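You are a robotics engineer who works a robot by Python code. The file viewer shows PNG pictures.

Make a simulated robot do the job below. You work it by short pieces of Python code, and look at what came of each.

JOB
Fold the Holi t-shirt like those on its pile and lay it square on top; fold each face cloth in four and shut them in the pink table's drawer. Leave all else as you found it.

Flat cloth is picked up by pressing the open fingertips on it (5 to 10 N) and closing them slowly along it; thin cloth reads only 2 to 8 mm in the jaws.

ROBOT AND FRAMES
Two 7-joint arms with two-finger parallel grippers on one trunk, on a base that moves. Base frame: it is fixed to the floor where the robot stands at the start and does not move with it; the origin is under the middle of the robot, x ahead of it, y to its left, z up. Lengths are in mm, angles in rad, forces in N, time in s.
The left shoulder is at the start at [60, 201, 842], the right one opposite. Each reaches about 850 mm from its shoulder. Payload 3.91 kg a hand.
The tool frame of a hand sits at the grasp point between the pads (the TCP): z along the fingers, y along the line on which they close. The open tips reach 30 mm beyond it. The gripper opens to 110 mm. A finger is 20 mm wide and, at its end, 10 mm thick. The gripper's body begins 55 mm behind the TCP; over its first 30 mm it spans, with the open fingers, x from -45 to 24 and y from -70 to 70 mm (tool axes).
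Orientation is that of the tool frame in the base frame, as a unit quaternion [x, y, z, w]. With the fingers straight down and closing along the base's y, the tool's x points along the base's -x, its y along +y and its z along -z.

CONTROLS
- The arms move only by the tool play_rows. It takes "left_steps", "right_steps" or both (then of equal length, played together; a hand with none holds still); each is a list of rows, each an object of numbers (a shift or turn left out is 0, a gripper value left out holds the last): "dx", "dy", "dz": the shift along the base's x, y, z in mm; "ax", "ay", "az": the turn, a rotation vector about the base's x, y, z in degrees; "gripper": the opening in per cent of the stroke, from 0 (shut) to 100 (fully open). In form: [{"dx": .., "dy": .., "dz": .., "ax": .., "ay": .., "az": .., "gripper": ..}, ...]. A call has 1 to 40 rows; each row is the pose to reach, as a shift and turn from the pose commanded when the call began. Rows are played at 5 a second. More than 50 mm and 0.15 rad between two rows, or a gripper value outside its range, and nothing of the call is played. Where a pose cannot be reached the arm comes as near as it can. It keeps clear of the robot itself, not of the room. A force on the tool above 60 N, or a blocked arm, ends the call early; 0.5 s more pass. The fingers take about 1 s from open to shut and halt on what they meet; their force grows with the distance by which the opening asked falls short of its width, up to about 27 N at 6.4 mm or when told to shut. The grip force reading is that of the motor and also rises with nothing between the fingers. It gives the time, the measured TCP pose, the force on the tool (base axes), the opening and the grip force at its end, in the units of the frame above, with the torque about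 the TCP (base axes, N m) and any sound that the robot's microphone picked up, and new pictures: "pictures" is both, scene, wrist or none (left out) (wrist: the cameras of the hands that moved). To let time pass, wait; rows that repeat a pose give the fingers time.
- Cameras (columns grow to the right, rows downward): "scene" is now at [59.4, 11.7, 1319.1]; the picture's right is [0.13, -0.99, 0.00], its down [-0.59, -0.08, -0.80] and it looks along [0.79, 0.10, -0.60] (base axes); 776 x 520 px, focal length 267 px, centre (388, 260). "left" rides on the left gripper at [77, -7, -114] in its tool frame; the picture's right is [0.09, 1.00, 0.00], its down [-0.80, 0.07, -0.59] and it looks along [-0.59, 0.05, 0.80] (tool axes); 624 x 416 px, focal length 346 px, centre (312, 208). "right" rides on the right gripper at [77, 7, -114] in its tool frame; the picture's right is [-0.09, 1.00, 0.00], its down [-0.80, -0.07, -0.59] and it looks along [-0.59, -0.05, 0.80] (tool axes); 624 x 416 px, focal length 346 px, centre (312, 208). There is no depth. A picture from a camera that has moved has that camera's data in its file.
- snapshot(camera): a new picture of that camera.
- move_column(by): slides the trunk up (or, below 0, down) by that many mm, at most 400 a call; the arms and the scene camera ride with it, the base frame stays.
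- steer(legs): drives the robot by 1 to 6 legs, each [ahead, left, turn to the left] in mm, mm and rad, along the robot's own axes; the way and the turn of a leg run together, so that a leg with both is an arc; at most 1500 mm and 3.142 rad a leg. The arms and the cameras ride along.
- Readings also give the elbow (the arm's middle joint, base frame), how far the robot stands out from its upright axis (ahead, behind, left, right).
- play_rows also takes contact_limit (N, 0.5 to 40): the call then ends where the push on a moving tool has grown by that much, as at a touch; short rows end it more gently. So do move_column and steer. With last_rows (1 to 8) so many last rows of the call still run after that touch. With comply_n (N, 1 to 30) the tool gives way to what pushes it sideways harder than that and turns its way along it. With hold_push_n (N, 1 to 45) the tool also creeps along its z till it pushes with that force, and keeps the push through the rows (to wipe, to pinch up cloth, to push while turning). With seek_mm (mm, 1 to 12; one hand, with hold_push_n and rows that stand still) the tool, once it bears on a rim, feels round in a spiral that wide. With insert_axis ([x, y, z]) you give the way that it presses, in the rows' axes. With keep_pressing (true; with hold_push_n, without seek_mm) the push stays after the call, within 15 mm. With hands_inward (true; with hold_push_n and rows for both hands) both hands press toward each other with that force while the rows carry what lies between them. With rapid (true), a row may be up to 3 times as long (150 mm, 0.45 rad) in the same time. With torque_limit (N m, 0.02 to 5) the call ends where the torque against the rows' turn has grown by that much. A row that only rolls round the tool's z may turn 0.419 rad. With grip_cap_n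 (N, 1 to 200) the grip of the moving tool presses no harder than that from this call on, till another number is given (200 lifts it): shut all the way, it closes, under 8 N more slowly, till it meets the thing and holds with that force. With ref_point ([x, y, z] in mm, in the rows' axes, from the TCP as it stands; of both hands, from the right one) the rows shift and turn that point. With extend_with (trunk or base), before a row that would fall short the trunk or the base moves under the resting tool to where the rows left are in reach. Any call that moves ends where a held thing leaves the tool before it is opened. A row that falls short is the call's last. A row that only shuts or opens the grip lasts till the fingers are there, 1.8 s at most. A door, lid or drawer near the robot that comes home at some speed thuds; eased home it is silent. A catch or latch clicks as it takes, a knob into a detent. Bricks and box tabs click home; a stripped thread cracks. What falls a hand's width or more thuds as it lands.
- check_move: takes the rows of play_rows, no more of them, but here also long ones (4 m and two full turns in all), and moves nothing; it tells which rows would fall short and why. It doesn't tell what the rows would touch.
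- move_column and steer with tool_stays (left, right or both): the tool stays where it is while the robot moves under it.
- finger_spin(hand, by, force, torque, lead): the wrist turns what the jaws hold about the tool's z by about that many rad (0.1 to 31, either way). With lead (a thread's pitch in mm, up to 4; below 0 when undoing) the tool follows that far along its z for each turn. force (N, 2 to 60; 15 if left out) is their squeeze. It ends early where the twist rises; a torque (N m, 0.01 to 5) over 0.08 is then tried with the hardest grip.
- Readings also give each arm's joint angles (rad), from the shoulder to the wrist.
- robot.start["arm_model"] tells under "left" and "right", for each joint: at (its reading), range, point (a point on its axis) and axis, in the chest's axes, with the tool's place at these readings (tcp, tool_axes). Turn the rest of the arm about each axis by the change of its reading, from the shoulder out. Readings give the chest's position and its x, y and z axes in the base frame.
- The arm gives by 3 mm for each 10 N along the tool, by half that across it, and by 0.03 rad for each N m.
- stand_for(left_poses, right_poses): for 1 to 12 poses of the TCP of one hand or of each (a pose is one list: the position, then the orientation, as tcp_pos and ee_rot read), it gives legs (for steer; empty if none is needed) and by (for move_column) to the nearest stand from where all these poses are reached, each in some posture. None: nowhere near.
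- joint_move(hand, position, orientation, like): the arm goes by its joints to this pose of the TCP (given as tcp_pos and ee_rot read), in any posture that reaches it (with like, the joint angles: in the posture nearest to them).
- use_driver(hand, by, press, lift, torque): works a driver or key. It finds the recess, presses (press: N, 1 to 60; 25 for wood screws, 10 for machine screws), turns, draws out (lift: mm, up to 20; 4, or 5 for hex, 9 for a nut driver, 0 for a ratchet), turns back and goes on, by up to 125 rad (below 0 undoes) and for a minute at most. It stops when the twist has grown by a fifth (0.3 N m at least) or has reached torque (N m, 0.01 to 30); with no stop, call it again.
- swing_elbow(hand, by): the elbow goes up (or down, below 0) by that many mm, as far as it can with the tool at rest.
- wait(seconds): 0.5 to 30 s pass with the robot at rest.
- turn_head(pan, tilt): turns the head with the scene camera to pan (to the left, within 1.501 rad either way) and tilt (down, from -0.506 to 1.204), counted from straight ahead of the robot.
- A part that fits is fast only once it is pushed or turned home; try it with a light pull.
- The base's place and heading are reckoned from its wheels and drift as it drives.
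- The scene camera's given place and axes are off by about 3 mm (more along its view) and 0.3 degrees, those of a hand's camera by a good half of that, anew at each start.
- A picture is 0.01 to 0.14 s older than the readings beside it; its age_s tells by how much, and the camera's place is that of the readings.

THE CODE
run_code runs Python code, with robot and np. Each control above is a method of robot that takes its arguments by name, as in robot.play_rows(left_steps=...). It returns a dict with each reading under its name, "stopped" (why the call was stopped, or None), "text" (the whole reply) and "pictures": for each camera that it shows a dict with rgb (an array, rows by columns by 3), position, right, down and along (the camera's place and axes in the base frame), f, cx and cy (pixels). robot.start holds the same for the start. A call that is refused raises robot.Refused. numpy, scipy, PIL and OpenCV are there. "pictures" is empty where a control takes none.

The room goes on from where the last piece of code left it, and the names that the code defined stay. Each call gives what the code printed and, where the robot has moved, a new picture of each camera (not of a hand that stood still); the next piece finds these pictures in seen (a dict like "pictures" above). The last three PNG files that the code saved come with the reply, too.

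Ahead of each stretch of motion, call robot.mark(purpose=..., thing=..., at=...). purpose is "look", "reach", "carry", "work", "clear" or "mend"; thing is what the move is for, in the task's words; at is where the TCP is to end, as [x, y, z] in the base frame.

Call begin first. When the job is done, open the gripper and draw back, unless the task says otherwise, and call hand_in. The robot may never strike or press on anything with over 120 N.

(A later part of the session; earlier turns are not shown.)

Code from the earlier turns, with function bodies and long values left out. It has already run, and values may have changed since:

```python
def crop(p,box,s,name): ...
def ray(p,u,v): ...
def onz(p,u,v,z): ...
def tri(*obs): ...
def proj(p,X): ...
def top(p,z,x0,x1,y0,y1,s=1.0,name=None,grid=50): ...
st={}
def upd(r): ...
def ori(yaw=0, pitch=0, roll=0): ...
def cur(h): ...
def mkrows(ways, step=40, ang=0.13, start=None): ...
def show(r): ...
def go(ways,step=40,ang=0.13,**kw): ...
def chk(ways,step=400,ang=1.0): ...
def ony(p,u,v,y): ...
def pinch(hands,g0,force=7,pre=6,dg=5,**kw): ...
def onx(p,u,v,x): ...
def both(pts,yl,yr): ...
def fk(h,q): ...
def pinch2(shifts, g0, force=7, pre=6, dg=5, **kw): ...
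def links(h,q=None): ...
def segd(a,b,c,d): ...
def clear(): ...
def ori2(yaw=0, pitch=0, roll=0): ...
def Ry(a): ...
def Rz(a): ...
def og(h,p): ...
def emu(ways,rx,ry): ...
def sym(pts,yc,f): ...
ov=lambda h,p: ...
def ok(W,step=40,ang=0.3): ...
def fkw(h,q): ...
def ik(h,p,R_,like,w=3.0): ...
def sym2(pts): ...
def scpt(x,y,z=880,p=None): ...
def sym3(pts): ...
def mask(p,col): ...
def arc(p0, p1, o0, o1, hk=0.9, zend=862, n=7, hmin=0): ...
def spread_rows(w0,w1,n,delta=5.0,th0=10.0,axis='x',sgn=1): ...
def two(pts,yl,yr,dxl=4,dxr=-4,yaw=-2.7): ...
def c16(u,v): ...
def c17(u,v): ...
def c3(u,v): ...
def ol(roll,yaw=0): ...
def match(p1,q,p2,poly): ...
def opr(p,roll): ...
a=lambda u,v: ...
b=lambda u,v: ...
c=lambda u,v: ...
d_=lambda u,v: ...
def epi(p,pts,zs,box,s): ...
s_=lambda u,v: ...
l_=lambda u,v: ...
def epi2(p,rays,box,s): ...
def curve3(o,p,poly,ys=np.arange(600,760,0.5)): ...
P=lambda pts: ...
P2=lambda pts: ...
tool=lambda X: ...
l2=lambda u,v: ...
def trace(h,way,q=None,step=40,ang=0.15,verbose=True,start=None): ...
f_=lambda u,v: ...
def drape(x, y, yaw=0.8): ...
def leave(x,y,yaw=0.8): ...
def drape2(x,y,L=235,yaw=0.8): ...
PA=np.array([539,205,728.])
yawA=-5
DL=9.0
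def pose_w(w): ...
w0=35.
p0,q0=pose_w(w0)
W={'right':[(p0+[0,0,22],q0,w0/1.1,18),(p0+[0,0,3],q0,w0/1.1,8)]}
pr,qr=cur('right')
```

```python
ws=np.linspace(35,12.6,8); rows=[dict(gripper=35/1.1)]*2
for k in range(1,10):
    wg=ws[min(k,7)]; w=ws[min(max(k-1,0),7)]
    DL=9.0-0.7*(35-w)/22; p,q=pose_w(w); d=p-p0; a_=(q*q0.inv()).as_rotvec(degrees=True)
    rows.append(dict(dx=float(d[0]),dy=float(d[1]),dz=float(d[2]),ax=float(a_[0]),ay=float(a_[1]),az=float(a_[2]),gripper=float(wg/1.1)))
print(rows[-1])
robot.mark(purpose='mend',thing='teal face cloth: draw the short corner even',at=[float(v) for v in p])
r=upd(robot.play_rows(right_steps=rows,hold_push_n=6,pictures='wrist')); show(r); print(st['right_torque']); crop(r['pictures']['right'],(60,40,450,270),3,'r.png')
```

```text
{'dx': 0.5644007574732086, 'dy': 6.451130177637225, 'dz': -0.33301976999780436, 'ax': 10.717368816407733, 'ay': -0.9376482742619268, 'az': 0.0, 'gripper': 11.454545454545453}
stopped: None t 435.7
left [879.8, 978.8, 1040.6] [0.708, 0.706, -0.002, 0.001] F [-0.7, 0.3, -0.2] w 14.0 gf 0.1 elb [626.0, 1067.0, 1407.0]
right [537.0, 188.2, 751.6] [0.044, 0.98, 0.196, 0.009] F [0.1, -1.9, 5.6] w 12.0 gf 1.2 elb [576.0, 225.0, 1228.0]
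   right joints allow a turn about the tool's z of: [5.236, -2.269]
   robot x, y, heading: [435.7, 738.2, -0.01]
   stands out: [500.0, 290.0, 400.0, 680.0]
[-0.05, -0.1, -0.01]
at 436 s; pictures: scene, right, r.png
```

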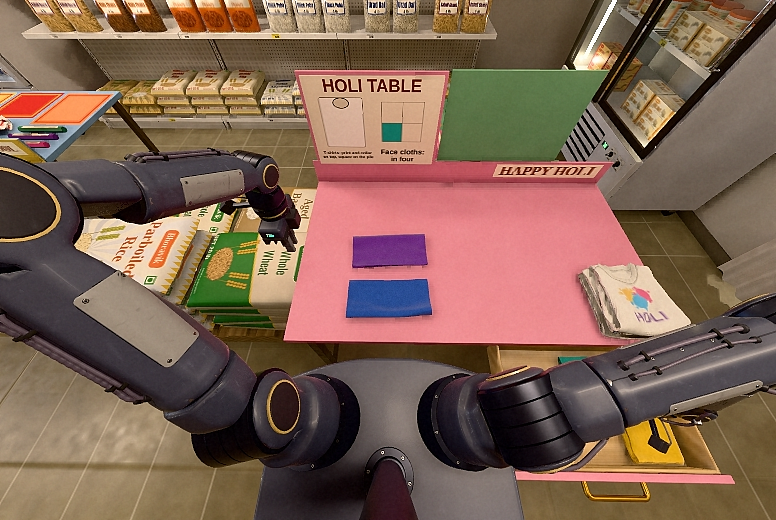

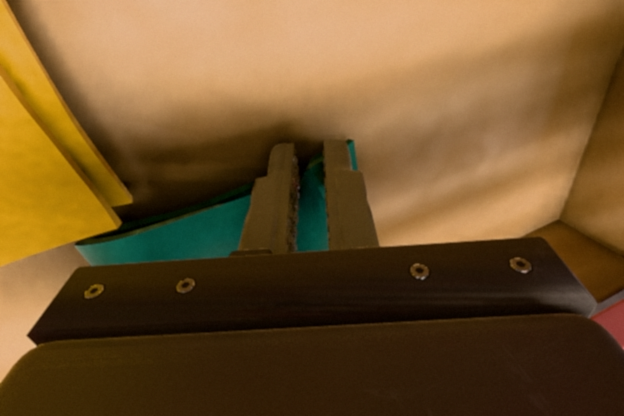

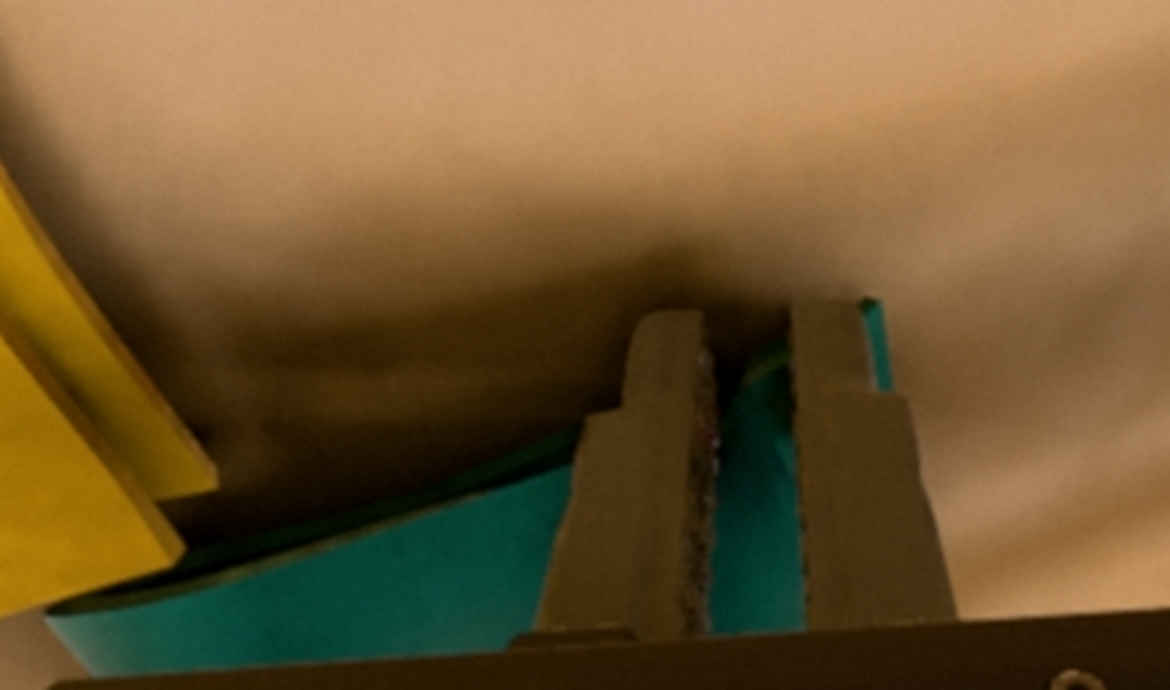

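```python
pr,qr=cur('right')
W={'right':[(pr+[0,-2,7],None,11.5,5),(pr+[-2,-3,16],None,25,6),((545,175,815),ori(0,0),50,22)]}
if ok(W,30,0.14):
    robot.mark(purpose='clear',thing='teal face cloth',at=[545,175,815])
    r=go(W,30,0.12,pictures='wrist'); RT=r['pictures']['right']; top(RT,722,490,640,50,250,5,'t.png',grid=20); crop(RT,(120,0,480,250),4,'r.png')
```

```text
every row is in reach
stopped: None t 437.7
left [879.7, 979.1, 1040.5] [0.708, 0.706, -0.002, 0.001] F [-0.7, 0.4, -0.3] w 14.0 gf 0.0 elb [625.0, 1067.0, 1407.0]
right [545.3, 176.1, 814.0] [0.0, 1.0, 0.004, 0.001] F [-0.2, 0.1, 0.4] w 55.0 gf 0.0 elb [568.0, 270.0, 1316.0]
   right joints allow a turn about the tool's z of: [5.411, -2.443]
   robot x, y, heading: [435.7, 738.3, -0.01]
   stands out: [500.0, 290.0, 400.0, 620.0]
at 438 s; pictures: scene, right, t.png, r.png
```

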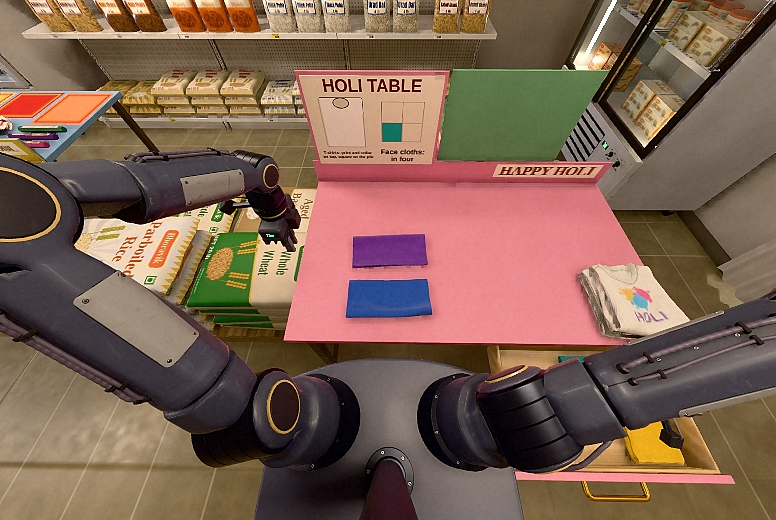

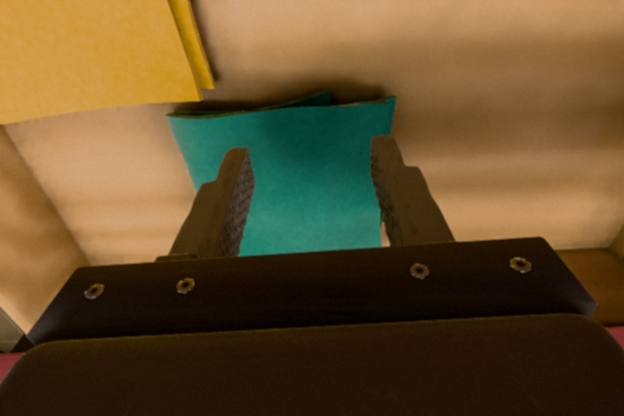

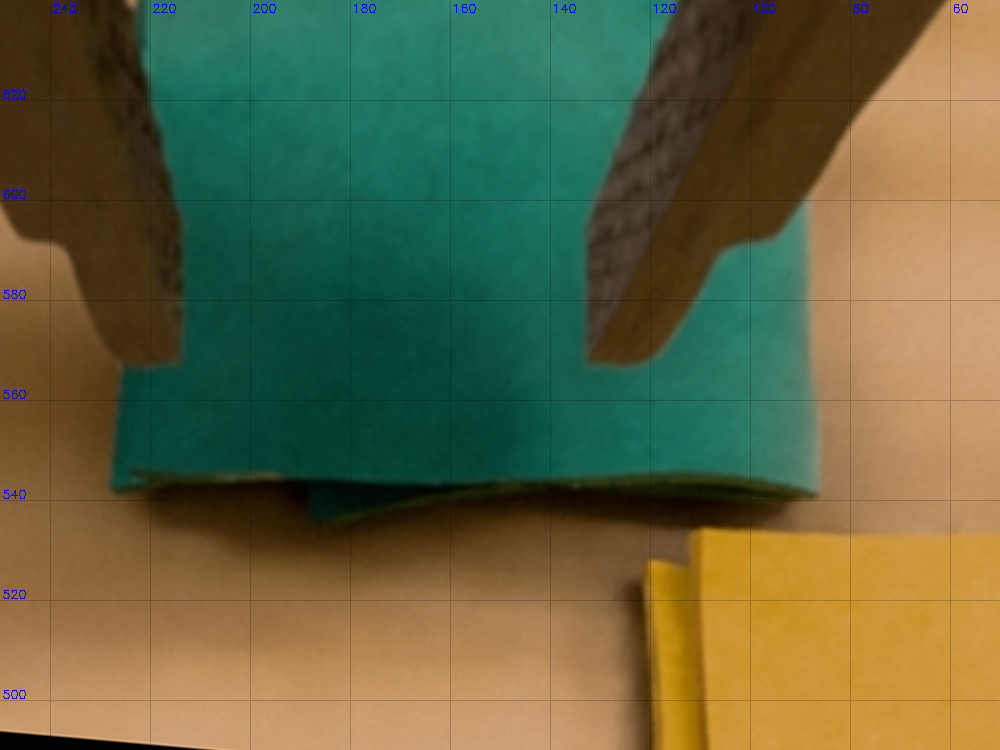

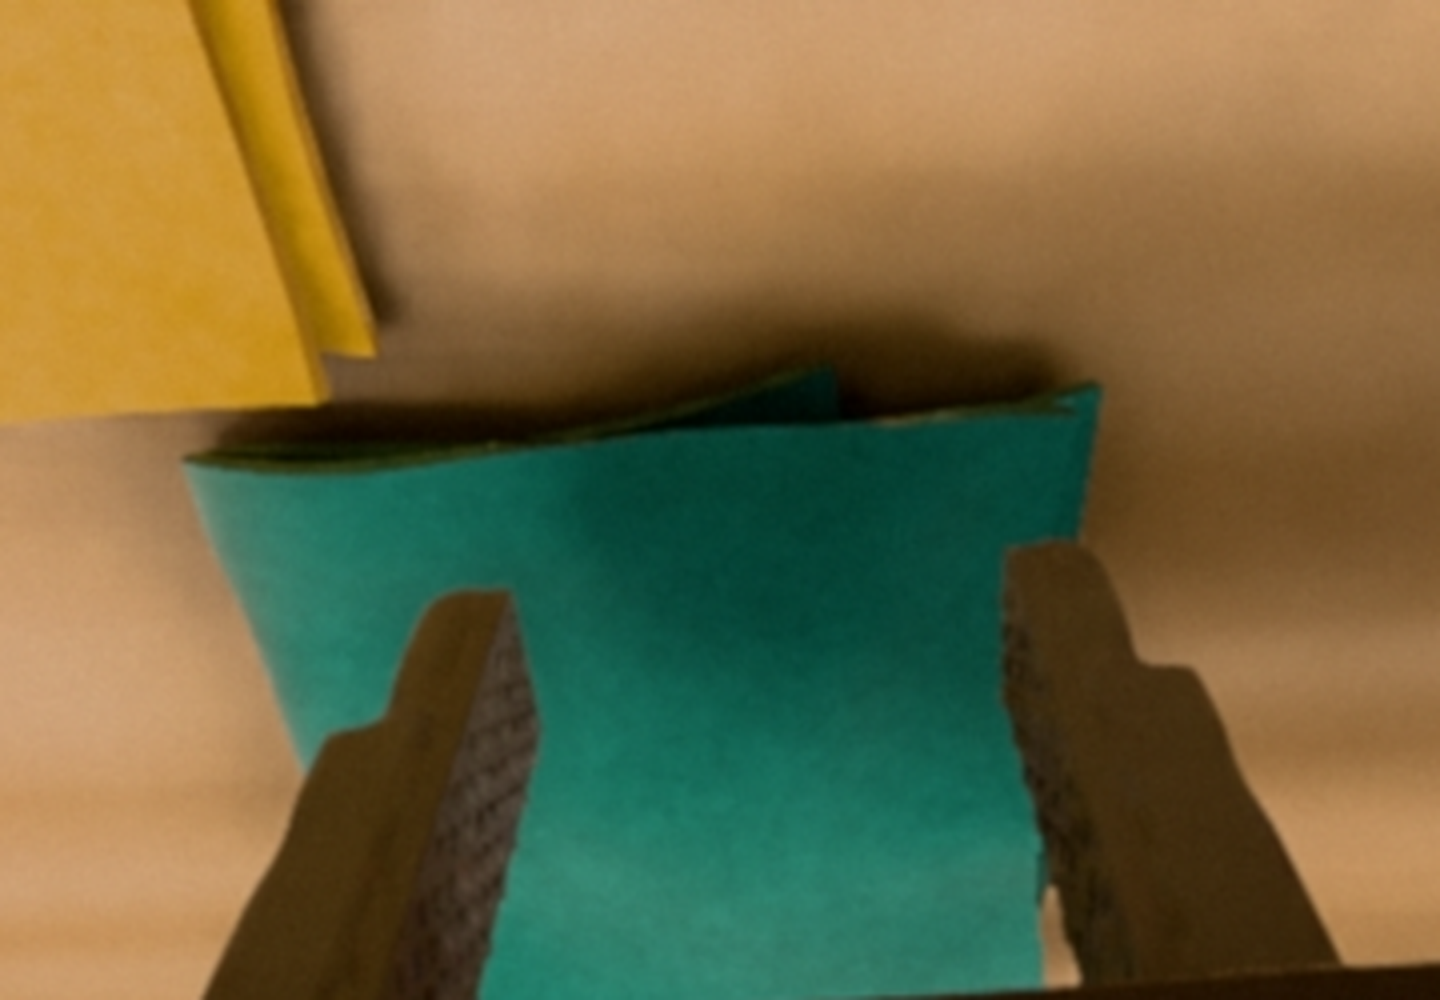

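```python
W={'right':[((606,157,785),ori(0.8,0),50,25),((606,157,762),ori(0.8,0),50,12)]}
W2={'right':W['right']+[((607,57,758),None,50)]}
if ok(W2,30,0.14):
    robot.mark(purpose='reach',thing='teal face cloth',at=[606,157,761])
    r=go(W,30,0.14)
    robot.mark(purpose='work',thing='teal face cloth: slide it to the side of the drawer',at=[606,57,761])
    rows=[dict(dx=0.) for _ in range(2)]+[dict(dx=0.,dy=-float(s)) for s in (5,14,27,42,57,72,85,95,100)]
    r=upd(robot.play_rows(right_steps=rows,hold_push_n=3,pictures='both')); show(r)
```

```text
every row is in reach
stopped: None t 439.2
left [879.6, 979.0, 1040.6] [0.708, 0.706, -0.001, 0.001] F [-0.8, 0.2, -0.1] w 14.0 gf 0.1 elb [625.0, 1067.0, 1407.0]
right [606.1, 156.6, 761.7] [-0.004, 1.0, 0.0, 0.001] F [-0.2, 0.2, 3.4] w 54.7 gf 0.1 elb [614.0, 253.0, 1264.0]
   right joints allow a turn about the tool's z of: [5.236, -2.618]
   robot x, y, heading: [435.7, 738.3, -0.01]
   stands out: [500.0, 290.0, 400.0, 640.0]
stopped: None t 441.7
left [879.6, 978.8, 1040.6] [0.708, 0.706, -0.001, 0.001] F [-0.8, 0.2, -0.2] w 14.0 gf 0.0 elb [625.0, 1067.0, 1407.0]
right [606.6, 57.5, 761.2] [-0.007, 1.0, 0.001, 0.001] F [0.1, 1.5, 3.5] w 54.7 gf 0.1 elb [611.0, 235.0, 1224.0]
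   right joints allow a turn about the tool's z of: [5.061, -2.269]
   robot x, y, heading: [435.7, 738.3, -0.01]
   stands out: [500.0, 290.0, 400.0, 740.0]
at 442 s; pictures: scene, right
```

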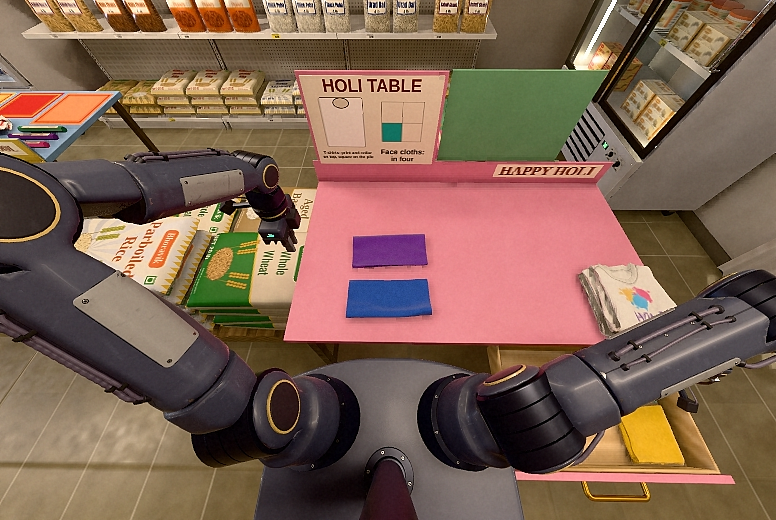

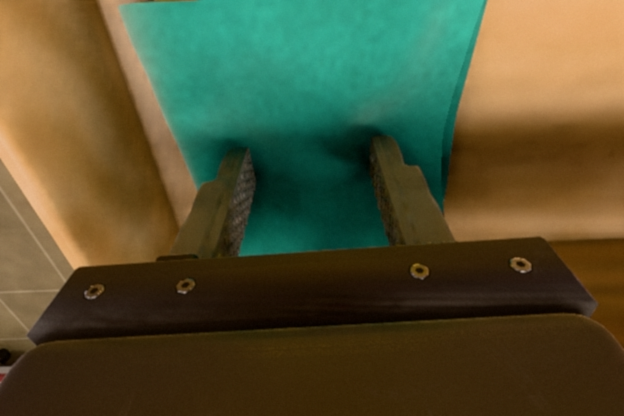

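```python
W={'right':[((606,59,790),ori(0.8,0),50,15),((606,130,870),ori(0.8,0),50,40),((650,300,945),ori(0,0),50,45),((770,540,950),ori(0,0),48,45),((815,733,935),ori(0.8,0),48,40)]}
trace('right',W['right'])
if ok(W,40,0.14):
    robot.mark(purpose='reach',thing='blue face cloth, middle',at=[822,733,859])
    r=go(W,40,0.14,pictures='both'); print(clear()); RT=r['pictures']['right']; top(RT,828,715,925,573,893,3,'t.png'); crop(r['pictures']['scene'],(500,310,720,500),5,'s.png')
```

```text
[606.  59. 790.] [ 1.1   0.87 -0.41  1.37  0.38  0.63 -1.61] elb [ 611.  243. 1247.] err 0.0 maxdq 0.07
   [606. 130. 870.] [ 0.93  0.57 -0.49  1.73  0.31  0.57 -1.56] elb [ 602.  298. 1338.] err 0.0 maxdq 0.2
   [650. 300. 945.] [ 0.2   0.19 -0.8   2.25 -0.13  0.47 -0.86] elb [ 558.  408. 1428.] err 0.0 maxdq 0.29
   [770. 540. 950.] [-0.65  0.51 -0.68  2.27 -0.08  0.48  0.1 ] elb [ 627.  526. 1432.] err 0.0 maxdq 0.24
   [815. 733. 935.] [-0.93  0.88 -0.48  1.91  0.12  0.62  0.44] elb [ 653.  654. 1395.] err 0.0 maxdq 0.12
every row is in reach
stopped: None t 446.4
left [879.7, 980.6, 1040.2] [0.708, 0.706, -0.002, 0.002] F [-0.7, 0.1, -0.2] w 14.0 gf 0.1 elb [625.0, 1067.0, 1408.0]
right [814.3, 734.3, 935.3] [-0.007, 1.0, -0.005, -0.001] F [-0.3, 0.0, 0.1] w 51.9 gf 0.2 elb [646.0, 665.0, 1395.0]
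   right joints allow a turn about the tool's z of: [3.316, -4.363]
   robot x, y, heading: [435.7, 738.3, -0.01]
   stands out: [500.0, 290.0, 400.0, 300.0]
[371, 342, 370, 379, 275, 275, 419, 253, 253]
at 446 s; pictures: scene, right, t.png, s.png
```

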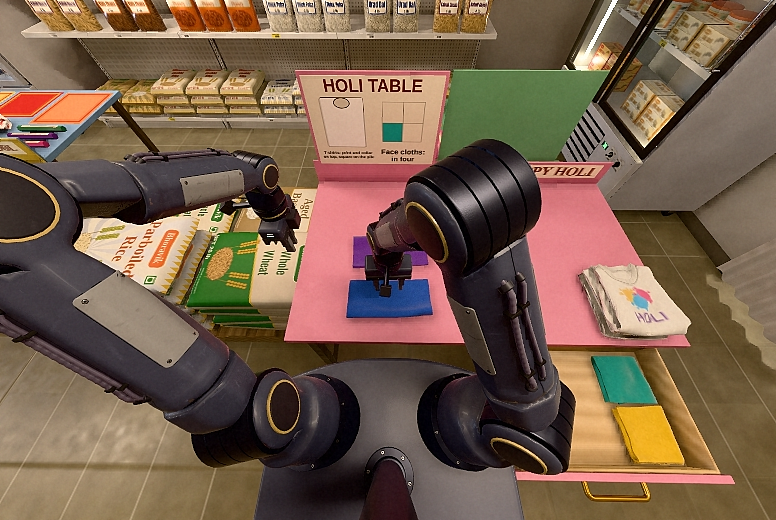

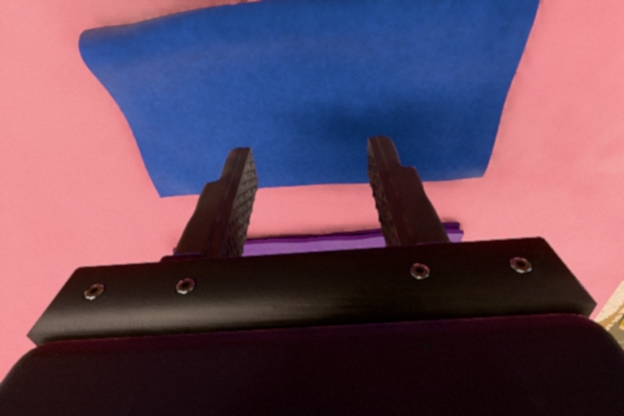

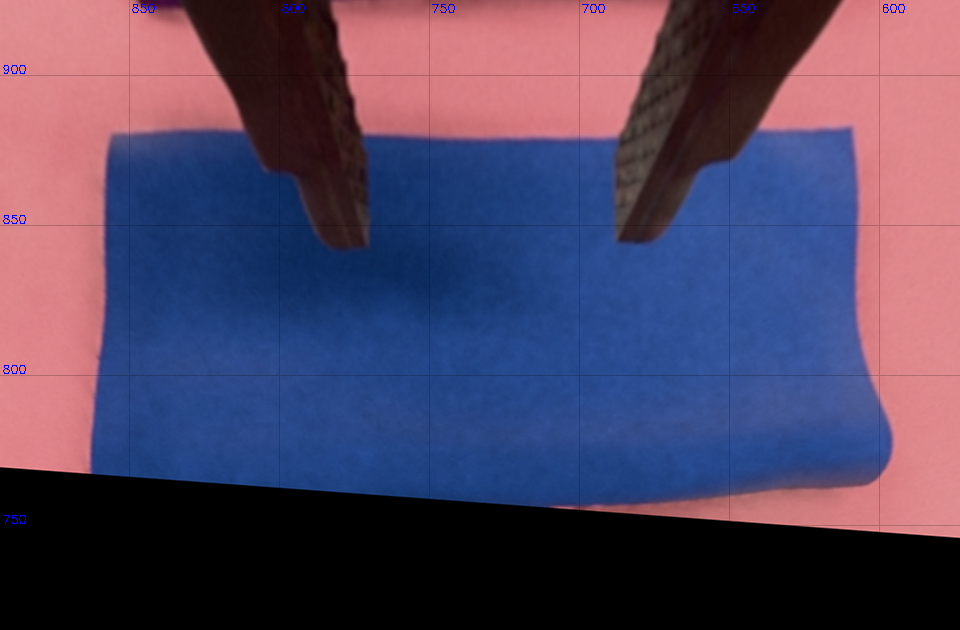

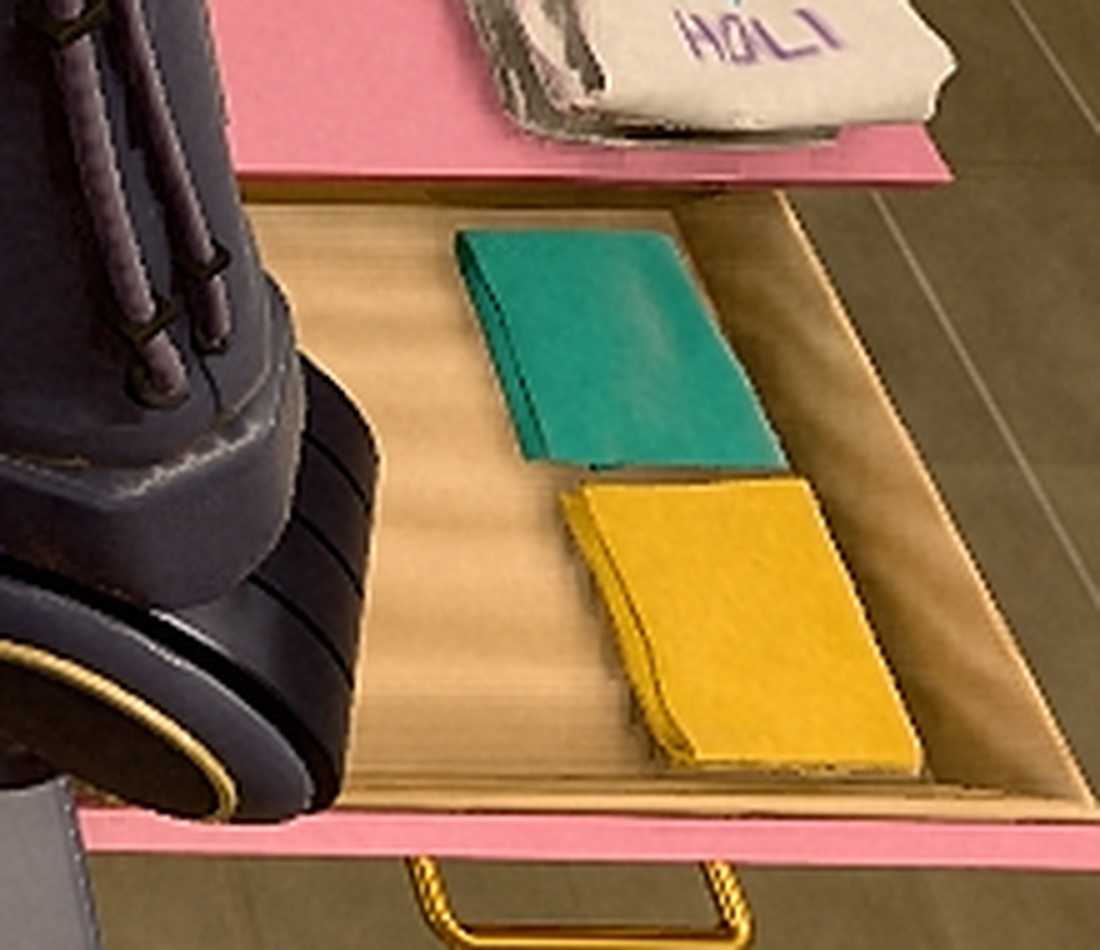

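```python
r=go({'right':[((821,733,880),ori(0.5,0),48,25),((821,733,859),ori(0.5,0),48,11)]},25,0.14)
robot.mark(purpose='work',thing='blue face cloth: pinch its middle',at=[821,733,856])
r=pinch2({'right':(0,0)},48,force=9,pre=5,dg=5,pictures='both'); RT=r['pictures']['right']; S=r['pictures']['scene']
Lp=robot.snapshot(camera='left')['pictures']['left']
crop(S,(335,255,445,335),9,'s.png'); crop(Lp,(100,60,450,260),3,'l.png')
```

```text
stopped: None t 448.3
left [879.7, 980.6, 1040.2] [0.708, 0.706, -0.002, 0.002] F [-0.8, 0.2, -0.3] w 14.0 gf 0.0 elb [625.0, 1067.0, 1408.0]
right [821.0, 732.2, 858.7] [-0.003, 1.0, 0.0, -0.003] F [-0.3, 0.2, 1.5] w 51.9 gf 0.1 elb [698.0, 685.0, 1348.0]
   right joints allow a turn about the tool's z of: [3.316, -4.538]
   robot x, y, heading: [435.7, 738.3, -0.01]
   stands out: [500.0, 290.0, 400.0, 300.0]
stopped: None t 459.1
left [879.5, 980.6, 1040.3] [0.708, 0.706, -0.002, 0.002] F [-0.7, 0.2, -0.2] w 14.0 gf 0.1 elb [625.0, 1067.0, 1407.0]
right [821.6, 732.4, 856.8] [-0.003, 1.0, 0.001, -0.001] F [-0.5, 0.1, 9.6] w 8.8 gf 27.5 elb [699.0, 685.0, 1346.0]
   right joints allow a turn about the tool's z of: [3.316, -4.538]
   robot x, y, heading: [435.7, 738.3, -0.01]
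   stands out: [500.0, 290.0, 400.0, 300.0]
at 459 s; pictures: scene, right, s.png, l.png
```

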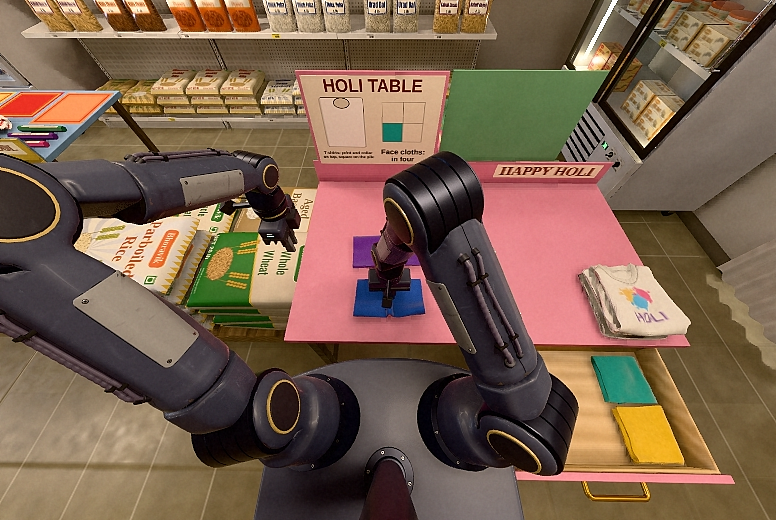

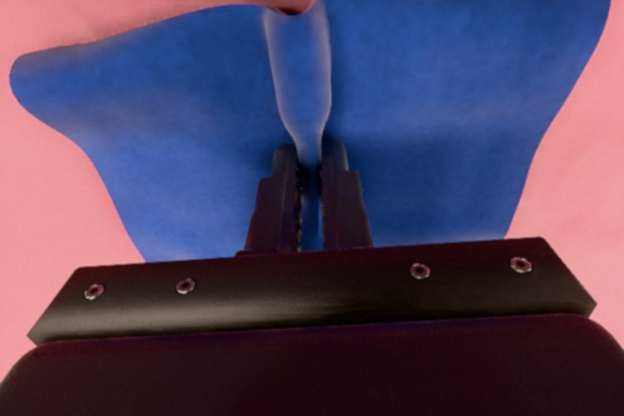

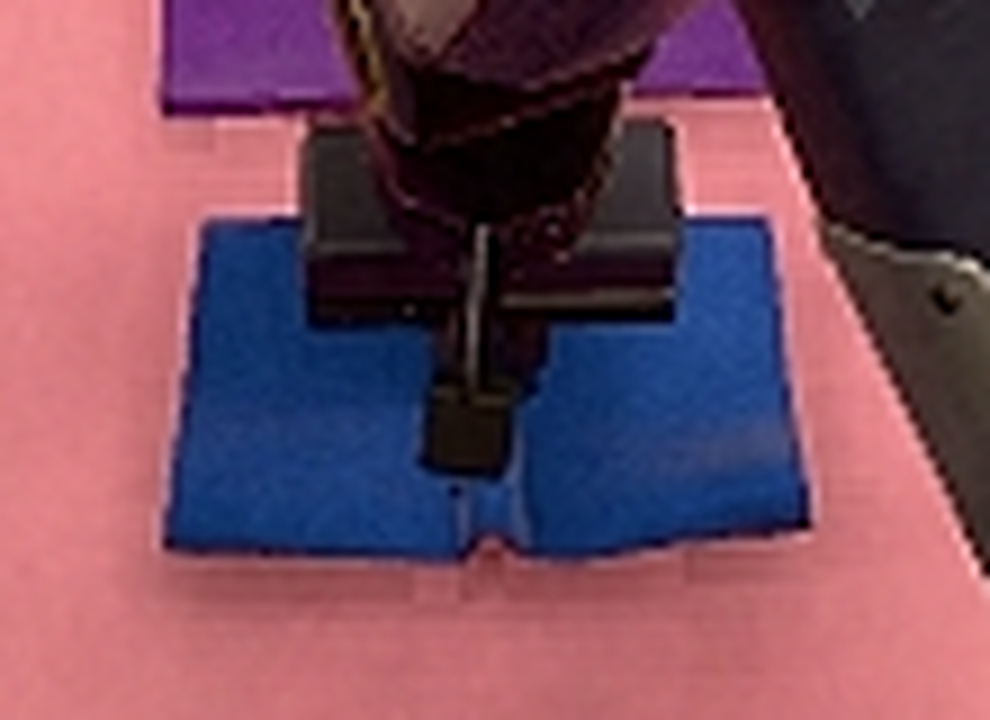

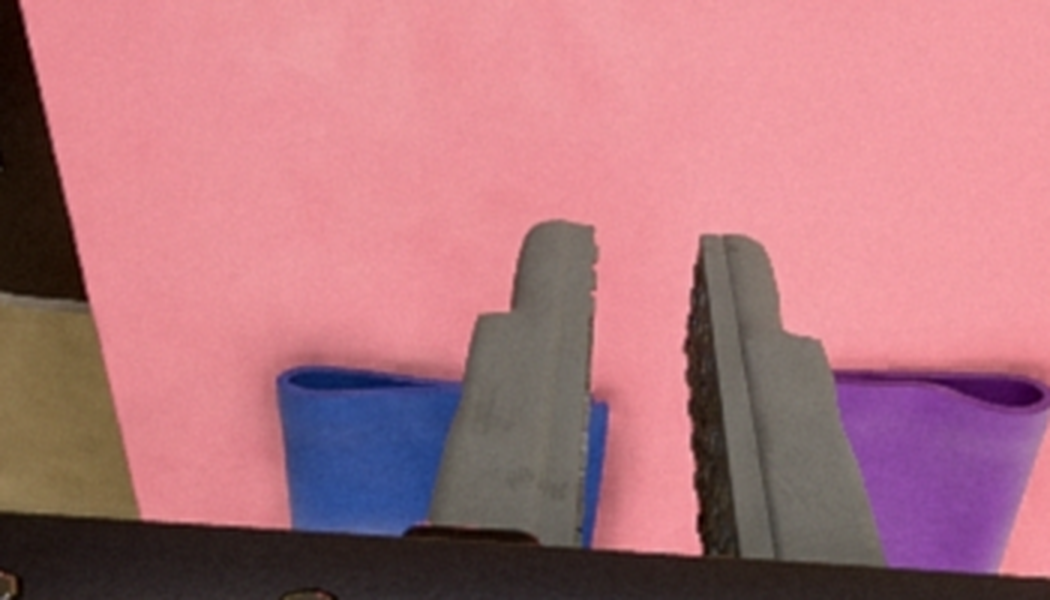

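```python
W={'right':[((821,733,900),ori(0.5,0),0,15),((818,720,995),ori(0.5,0),0,28),((780,480,1005),ori(0.8,0,10),0,38)]}
if ok(W,30,0.14):
    robot.mark(purpose='carry',thing='blue face cloth',at=[780,480,1005])
    r=go(W,25,0.14,pictures='both'); S=r['pictures']['scene']
    crop(S,(420,235,560,375),7,'s.png')
```

```text
every row is in reach
stopped: None t 462.5
left [879.8, 979.9, 1040.3] [0.708, 0.706, -0.002, 0.001] F [-0.7, 0.3, -0.3] w 14.0 gf 0.0 elb [625.0, 1067.0, 1408.0]
right [779.5, 479.0, 1001.8] [-0.007, 0.996, 0.086, 0.001] F [-0.3, 0.1, -0.4] w 8.5 gf 26.8 elb [575.0, 460.0, 1440.9]
   right joints allow a turn about the tool's z of: [4.363, -2.967]
   robot x, y, heading: [435.7, 738.3, -0.01]
   stands out: [500.0, 290.0, 400.0, 340.0]
at 463 s; pictures: scene, right, s.png
```

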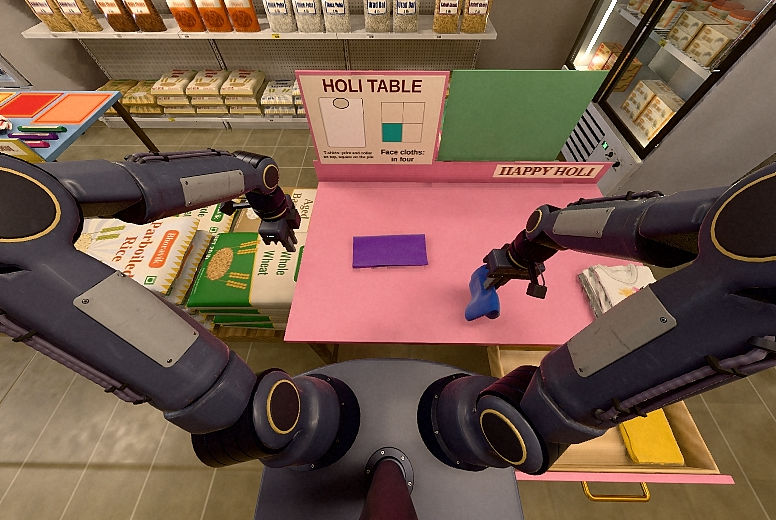

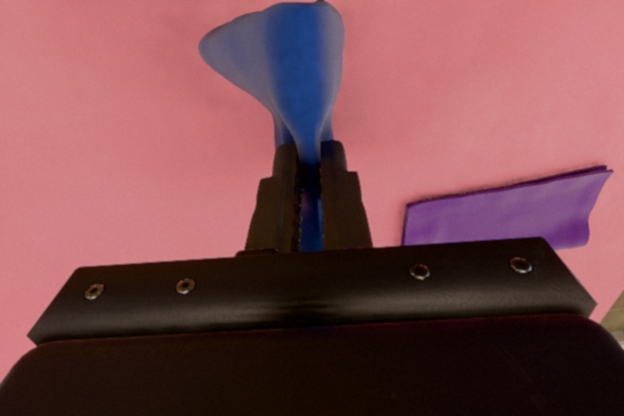

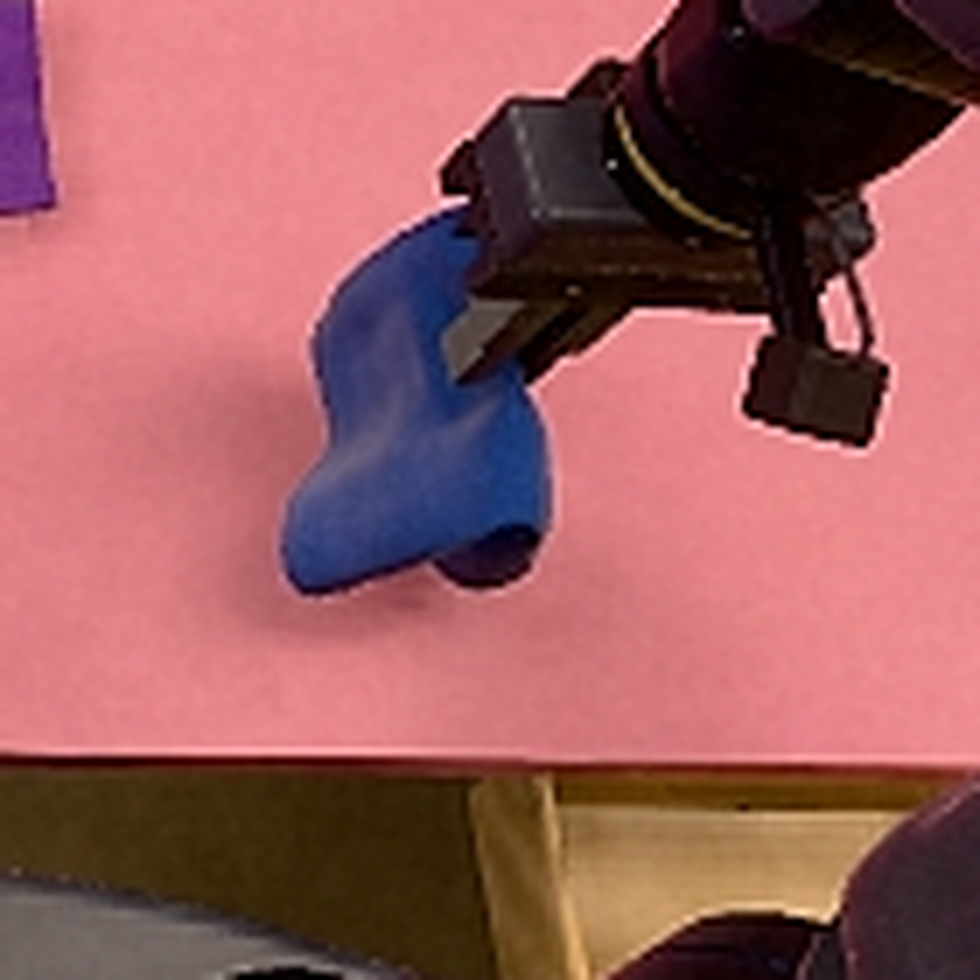

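```python
def drape3(x,y,L=195,yaw=0.8):
    return [((x,y+L+10,884),ori(yaw,0,28),0,30),((x,y+L,850),ori(yaw,0,32),0,18),((x,y+0.70*L,828),ori(yaw,0,35),0,20),((x,y+0.45*L,805),ori(yaw,0,38),0,20),((x,y+0.22*L,780),ori(yaw,0,40),0,18),((x,y+13,760),ori(yaw,0,42),0,18),((x,y,752),ori(yaw,0,42),0,10)]
W={'right':[((620,370,1000),ori(0.8,0,18),0,40),((490,345,950),ori(0.8,0,25),0,35)]+drape3(476,140)}
trace('right',W['right']); print(len(mkrows(W,30,0.14)['right_steps']))
if ok(W,30,0.14):
    robot.mark(purpose='carry',thing='blue face cloth: lay it folded in the drawer',at=[476,140,752])
    r=go(W,30,0.14,pictures='both'); print(st['right_joint angles']); S=r['pictures']['scene']; crop(S,(500,310,720,500),5,'s.png')
```

```text
[ 620.  370. 1000.] [-0.17 -0.14 -1.08  2.29 -0.18  0.9  -0.81] elb [ 450.  414. 1433.] err 0.0 maxdq 0.17
   [490. 345. 950.] [-0.4  -0.38 -1.8   2.26 -0.46  0.93 -1.12] elb [ 378.  383. 1399.] err 0.0 maxdq 0.33
   [476. 345. 884.] [-0.67 -0.64 -2.11  2.21 -0.72  0.87 -0.96] elb [ 337.  326. 1333.] err 0.0 maxdq 0.31
   [476. 335. 850.] [-0.79 -0.78 -2.22  2.1  -0.77  0.92 -0.94] elb [ 327.  296. 1289.] err 0.0 maxdq 0.14
   [476. 276. 828.] [-0.89 -0.91 -2.24  1.83 -0.74  1.1  -1.02] elb [ 327.  271. 1246.] err 0.0 maxdq 0.27
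   [476. 228. 805.] [-0.99 -1.03 -2.27  1.57 -0.72  1.26 -1.09] elb [ 336.  249. 1203.] err 0.0 maxdq 0.26
   [476. 183. 780.] [-1.09 -1.14 -2.3   1.29 -0.72  1.4  -1.17] elb [ 352.  232. 1159.] err 0.0 maxdq 0.27
   [476. 153. 760.] [-1.18 -1.24 -2.32  1.06 -0.73  1.51 -1.24] elb [ 371.  221. 1122.] err 0.0 maxdq 0.23
   [476. 140. 752.] [-1.21 -1.28 -2.33  0.97 -0.73  1.55 -1.27] elb [ 380.  218. 1108.] err 0.0 maxdq 0.1
29
every row is in reach
stopped: None t 472.6
left [879.9, 978.5, 1040.2] [0.708, 0.706, -0.002, 0.001] F [-0.9, 0.2, -0.2] w 14.0 gf 0.1 elb [626.0, 1067.0, 1407.0]
right [475.5, 140.1, 752.5] [-0.008, 0.934, 0.358, 0.001] F [-0.6, 0.2, 0.5] w 8.4 gf 26.8 elb [581.0, 209.0, 1117.0]
   right joints allow a turn about the tool's z of: [5.061, -1.571]
   robot x, y, heading: [435.7, 738.3, -0.01]
   stands out: [500.0, 290.0, 400.0, 790.0]
[1.295, 1.246, -0.726, 0.977, 0.616, 1.506, -1.932]
at 473 s; pictures: scene, right, s.png
```

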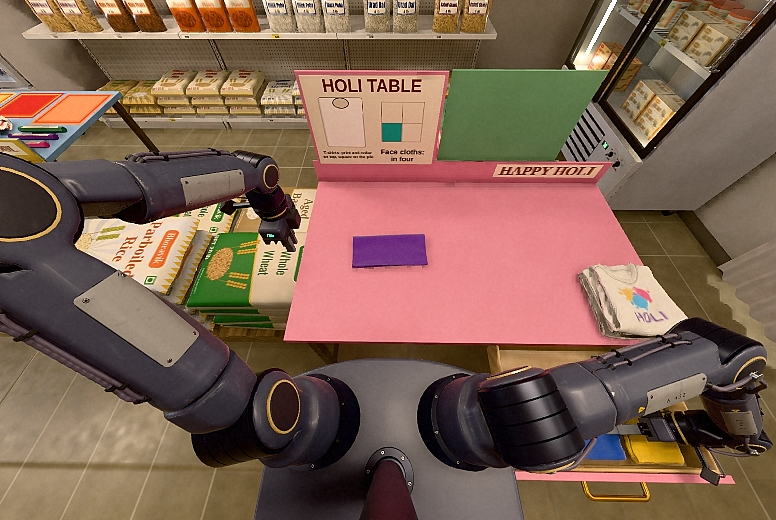

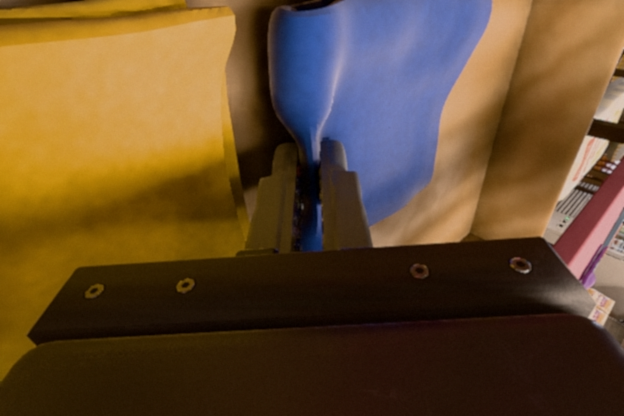

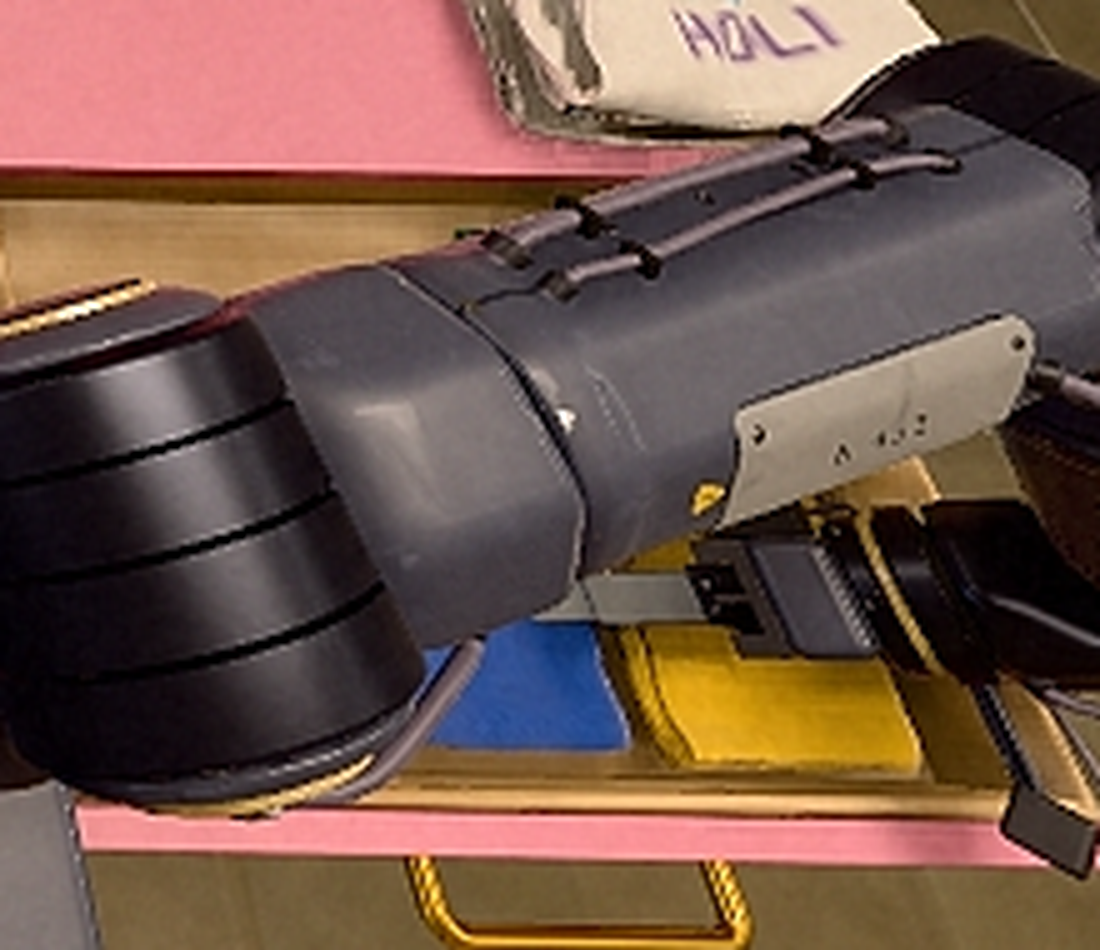

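```python
def leave3(x,y,yaw=0.8):
    return [((x,y,754),ori(yaw,0,42),20,2),((x,y-1,756),ori(yaw,0,42),20,1.2),((x,y-11,770),ori(yaw,0,36),20,8),((x,y-8,806),ori(yaw,0,25),20,18)]
W={'right':leave3(476,140)+[((470,205,895),ori(0.8,0,0),48,35)]}
if ok(W,30,0.14):
    robot.mark(purpose='clear',thing='blue face cloth',at=[470,205,895])
    r=go(W,30,0.14,pictures='both'); RT=r['pictures']['right']; print(st['right_joint angles']); top(RT,728,390,620,0,330,3.2,'t.png')
```

```text
every row is in reach
stopped: None t 476.0
left [880.0, 978.7, 1040.2] [0.708, 0.706, -0.002, 0.001] F [-0.8, 0.1, -0.4] w 14.0 gf 0.0 elb [626.0, 1067.0, 1407.0]
right [470.6, 205.4, 895.3] [-0.008, 1.0, 0.003, 0.0] F [-0.1, 0.1, 0.1] w 52.4 gf 0.0 elb [580.0, 321.0, 1369.0]
   right joints allow a turn about the tool's z of: [5.76, -1.745]
   robot x, y, heading: [435.7, 738.2, -0.01]
   stands out: [500.0, 290.0, 400.0, 590.0]
[0.935, 0.44, -0.864, 2.072, 0.777, 0.545, -2.344]
at 476 s; pictures: scene, right, t.png
```

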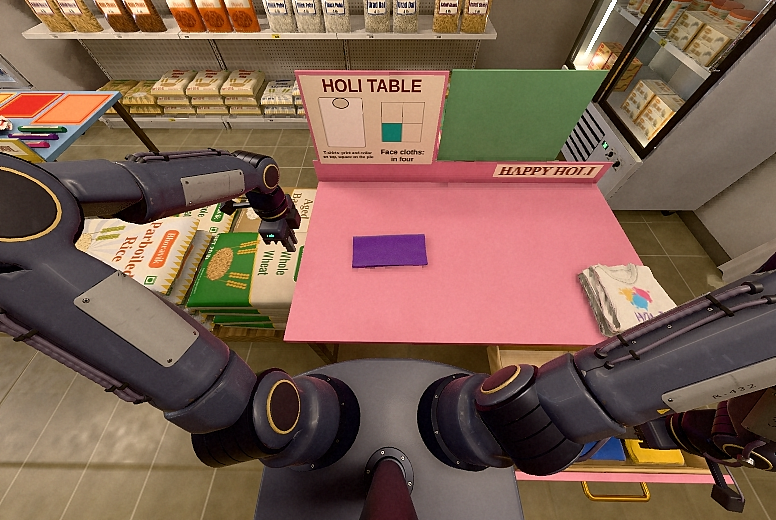

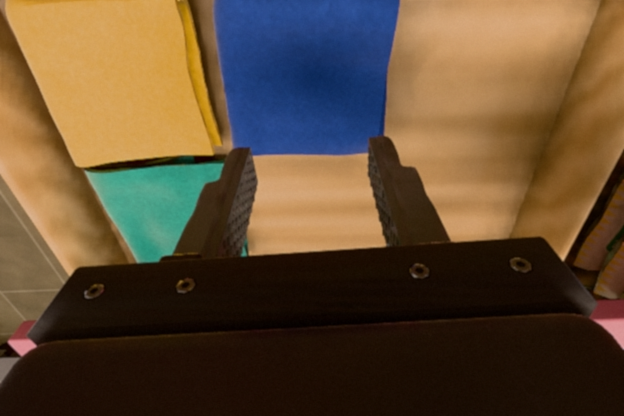

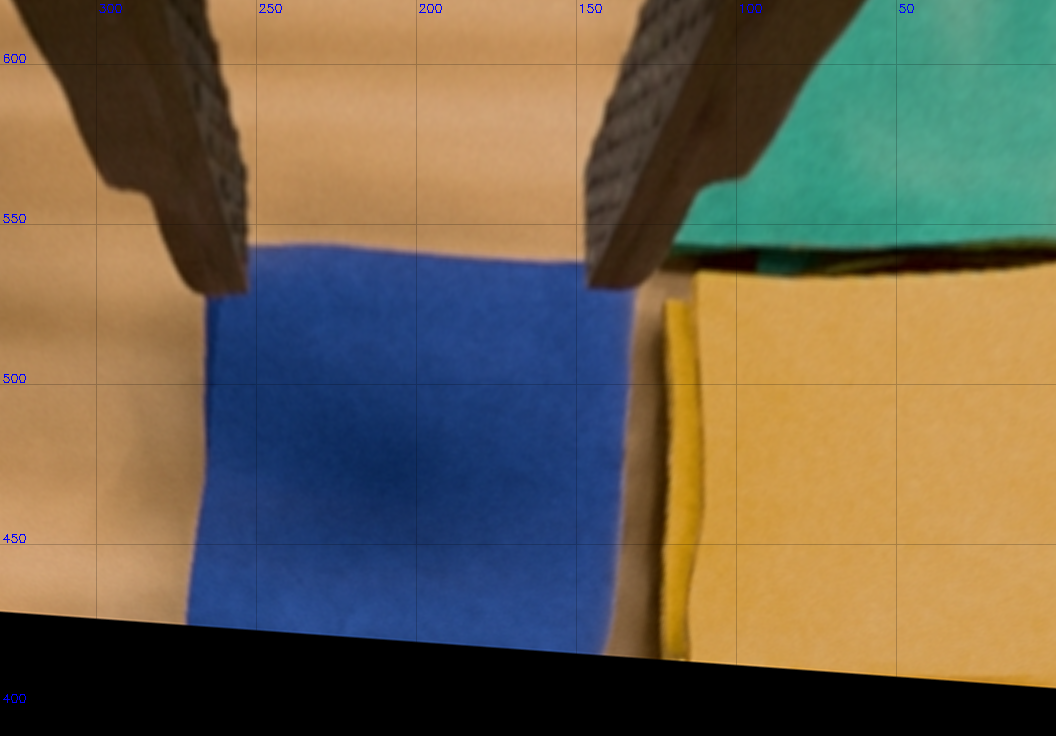

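```python
W={'right':[((620,300,950),ori(0.8,0),48,45),((820,540,955),ori(1.5,0),48,45),((985,727,940),ori(1.9,0),48,42)]}
trace('right',W['right'])
if ok(W,40,0.14):
    robot.mark(purpose='reach',thing='purple face cloth, middle',at=[988,727,859])
    r=go(W,40,0.14,pictures='both'); print(clear()); RT=r['pictures']['right']; top(RT,828,890,1100,567,887,3,'t.png'); crop(r['pictures']['scene'],(500,310,720,500),5,'s.png')
```

```text
[620. 300. 950.] [-0.25  0.4  -1.48  2.3   0.53  0.53 -1.6 ] elb [ 623.  457. 1424.] err 0.0 maxdq 0.34
   [820. 540. 955.] [-0.98  0.97 -1.25  2.09  0.83  0.79 -0.74] elb [ 652.  685. 1380.] err 0.0 maxdq 0.18
   [985. 727. 940.] [-0.91  1.38 -1.12  1.25  0.85  1.15 -0.14] elb [ 701.  756. 1271.] err 0.0 maxdq 0.18
every row is in reach
stopped: None t 480.6
left [880.0, 980.6, 1039.8] [0.708, 0.706, -0.002, 0.002] F [-0.7, 0.0, -0.2] w 14.0 gf 0.1 elb [625.0, 1067.0, 1408.0]
right [984.7, 727.3, 939.6] [-0.013, 1.0, -0.001, 0.0] F [-0.5, 0.0, 0.1] w 52.4 gf 0.1 elb [702.0, 752.0, 1280.0]
   right joints allow a turn about the tool's z of: [3.316, -3.84]
   robot x, y, heading: [435.7, 738.3, -0.01]
   stands out: [590.0, 290.0, 400.0, 300.0]
[286, 286, 514, 274, 246, 292, 290, 243, 274]
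at 481 s; pictures: scene, right, t.png, s.png
```

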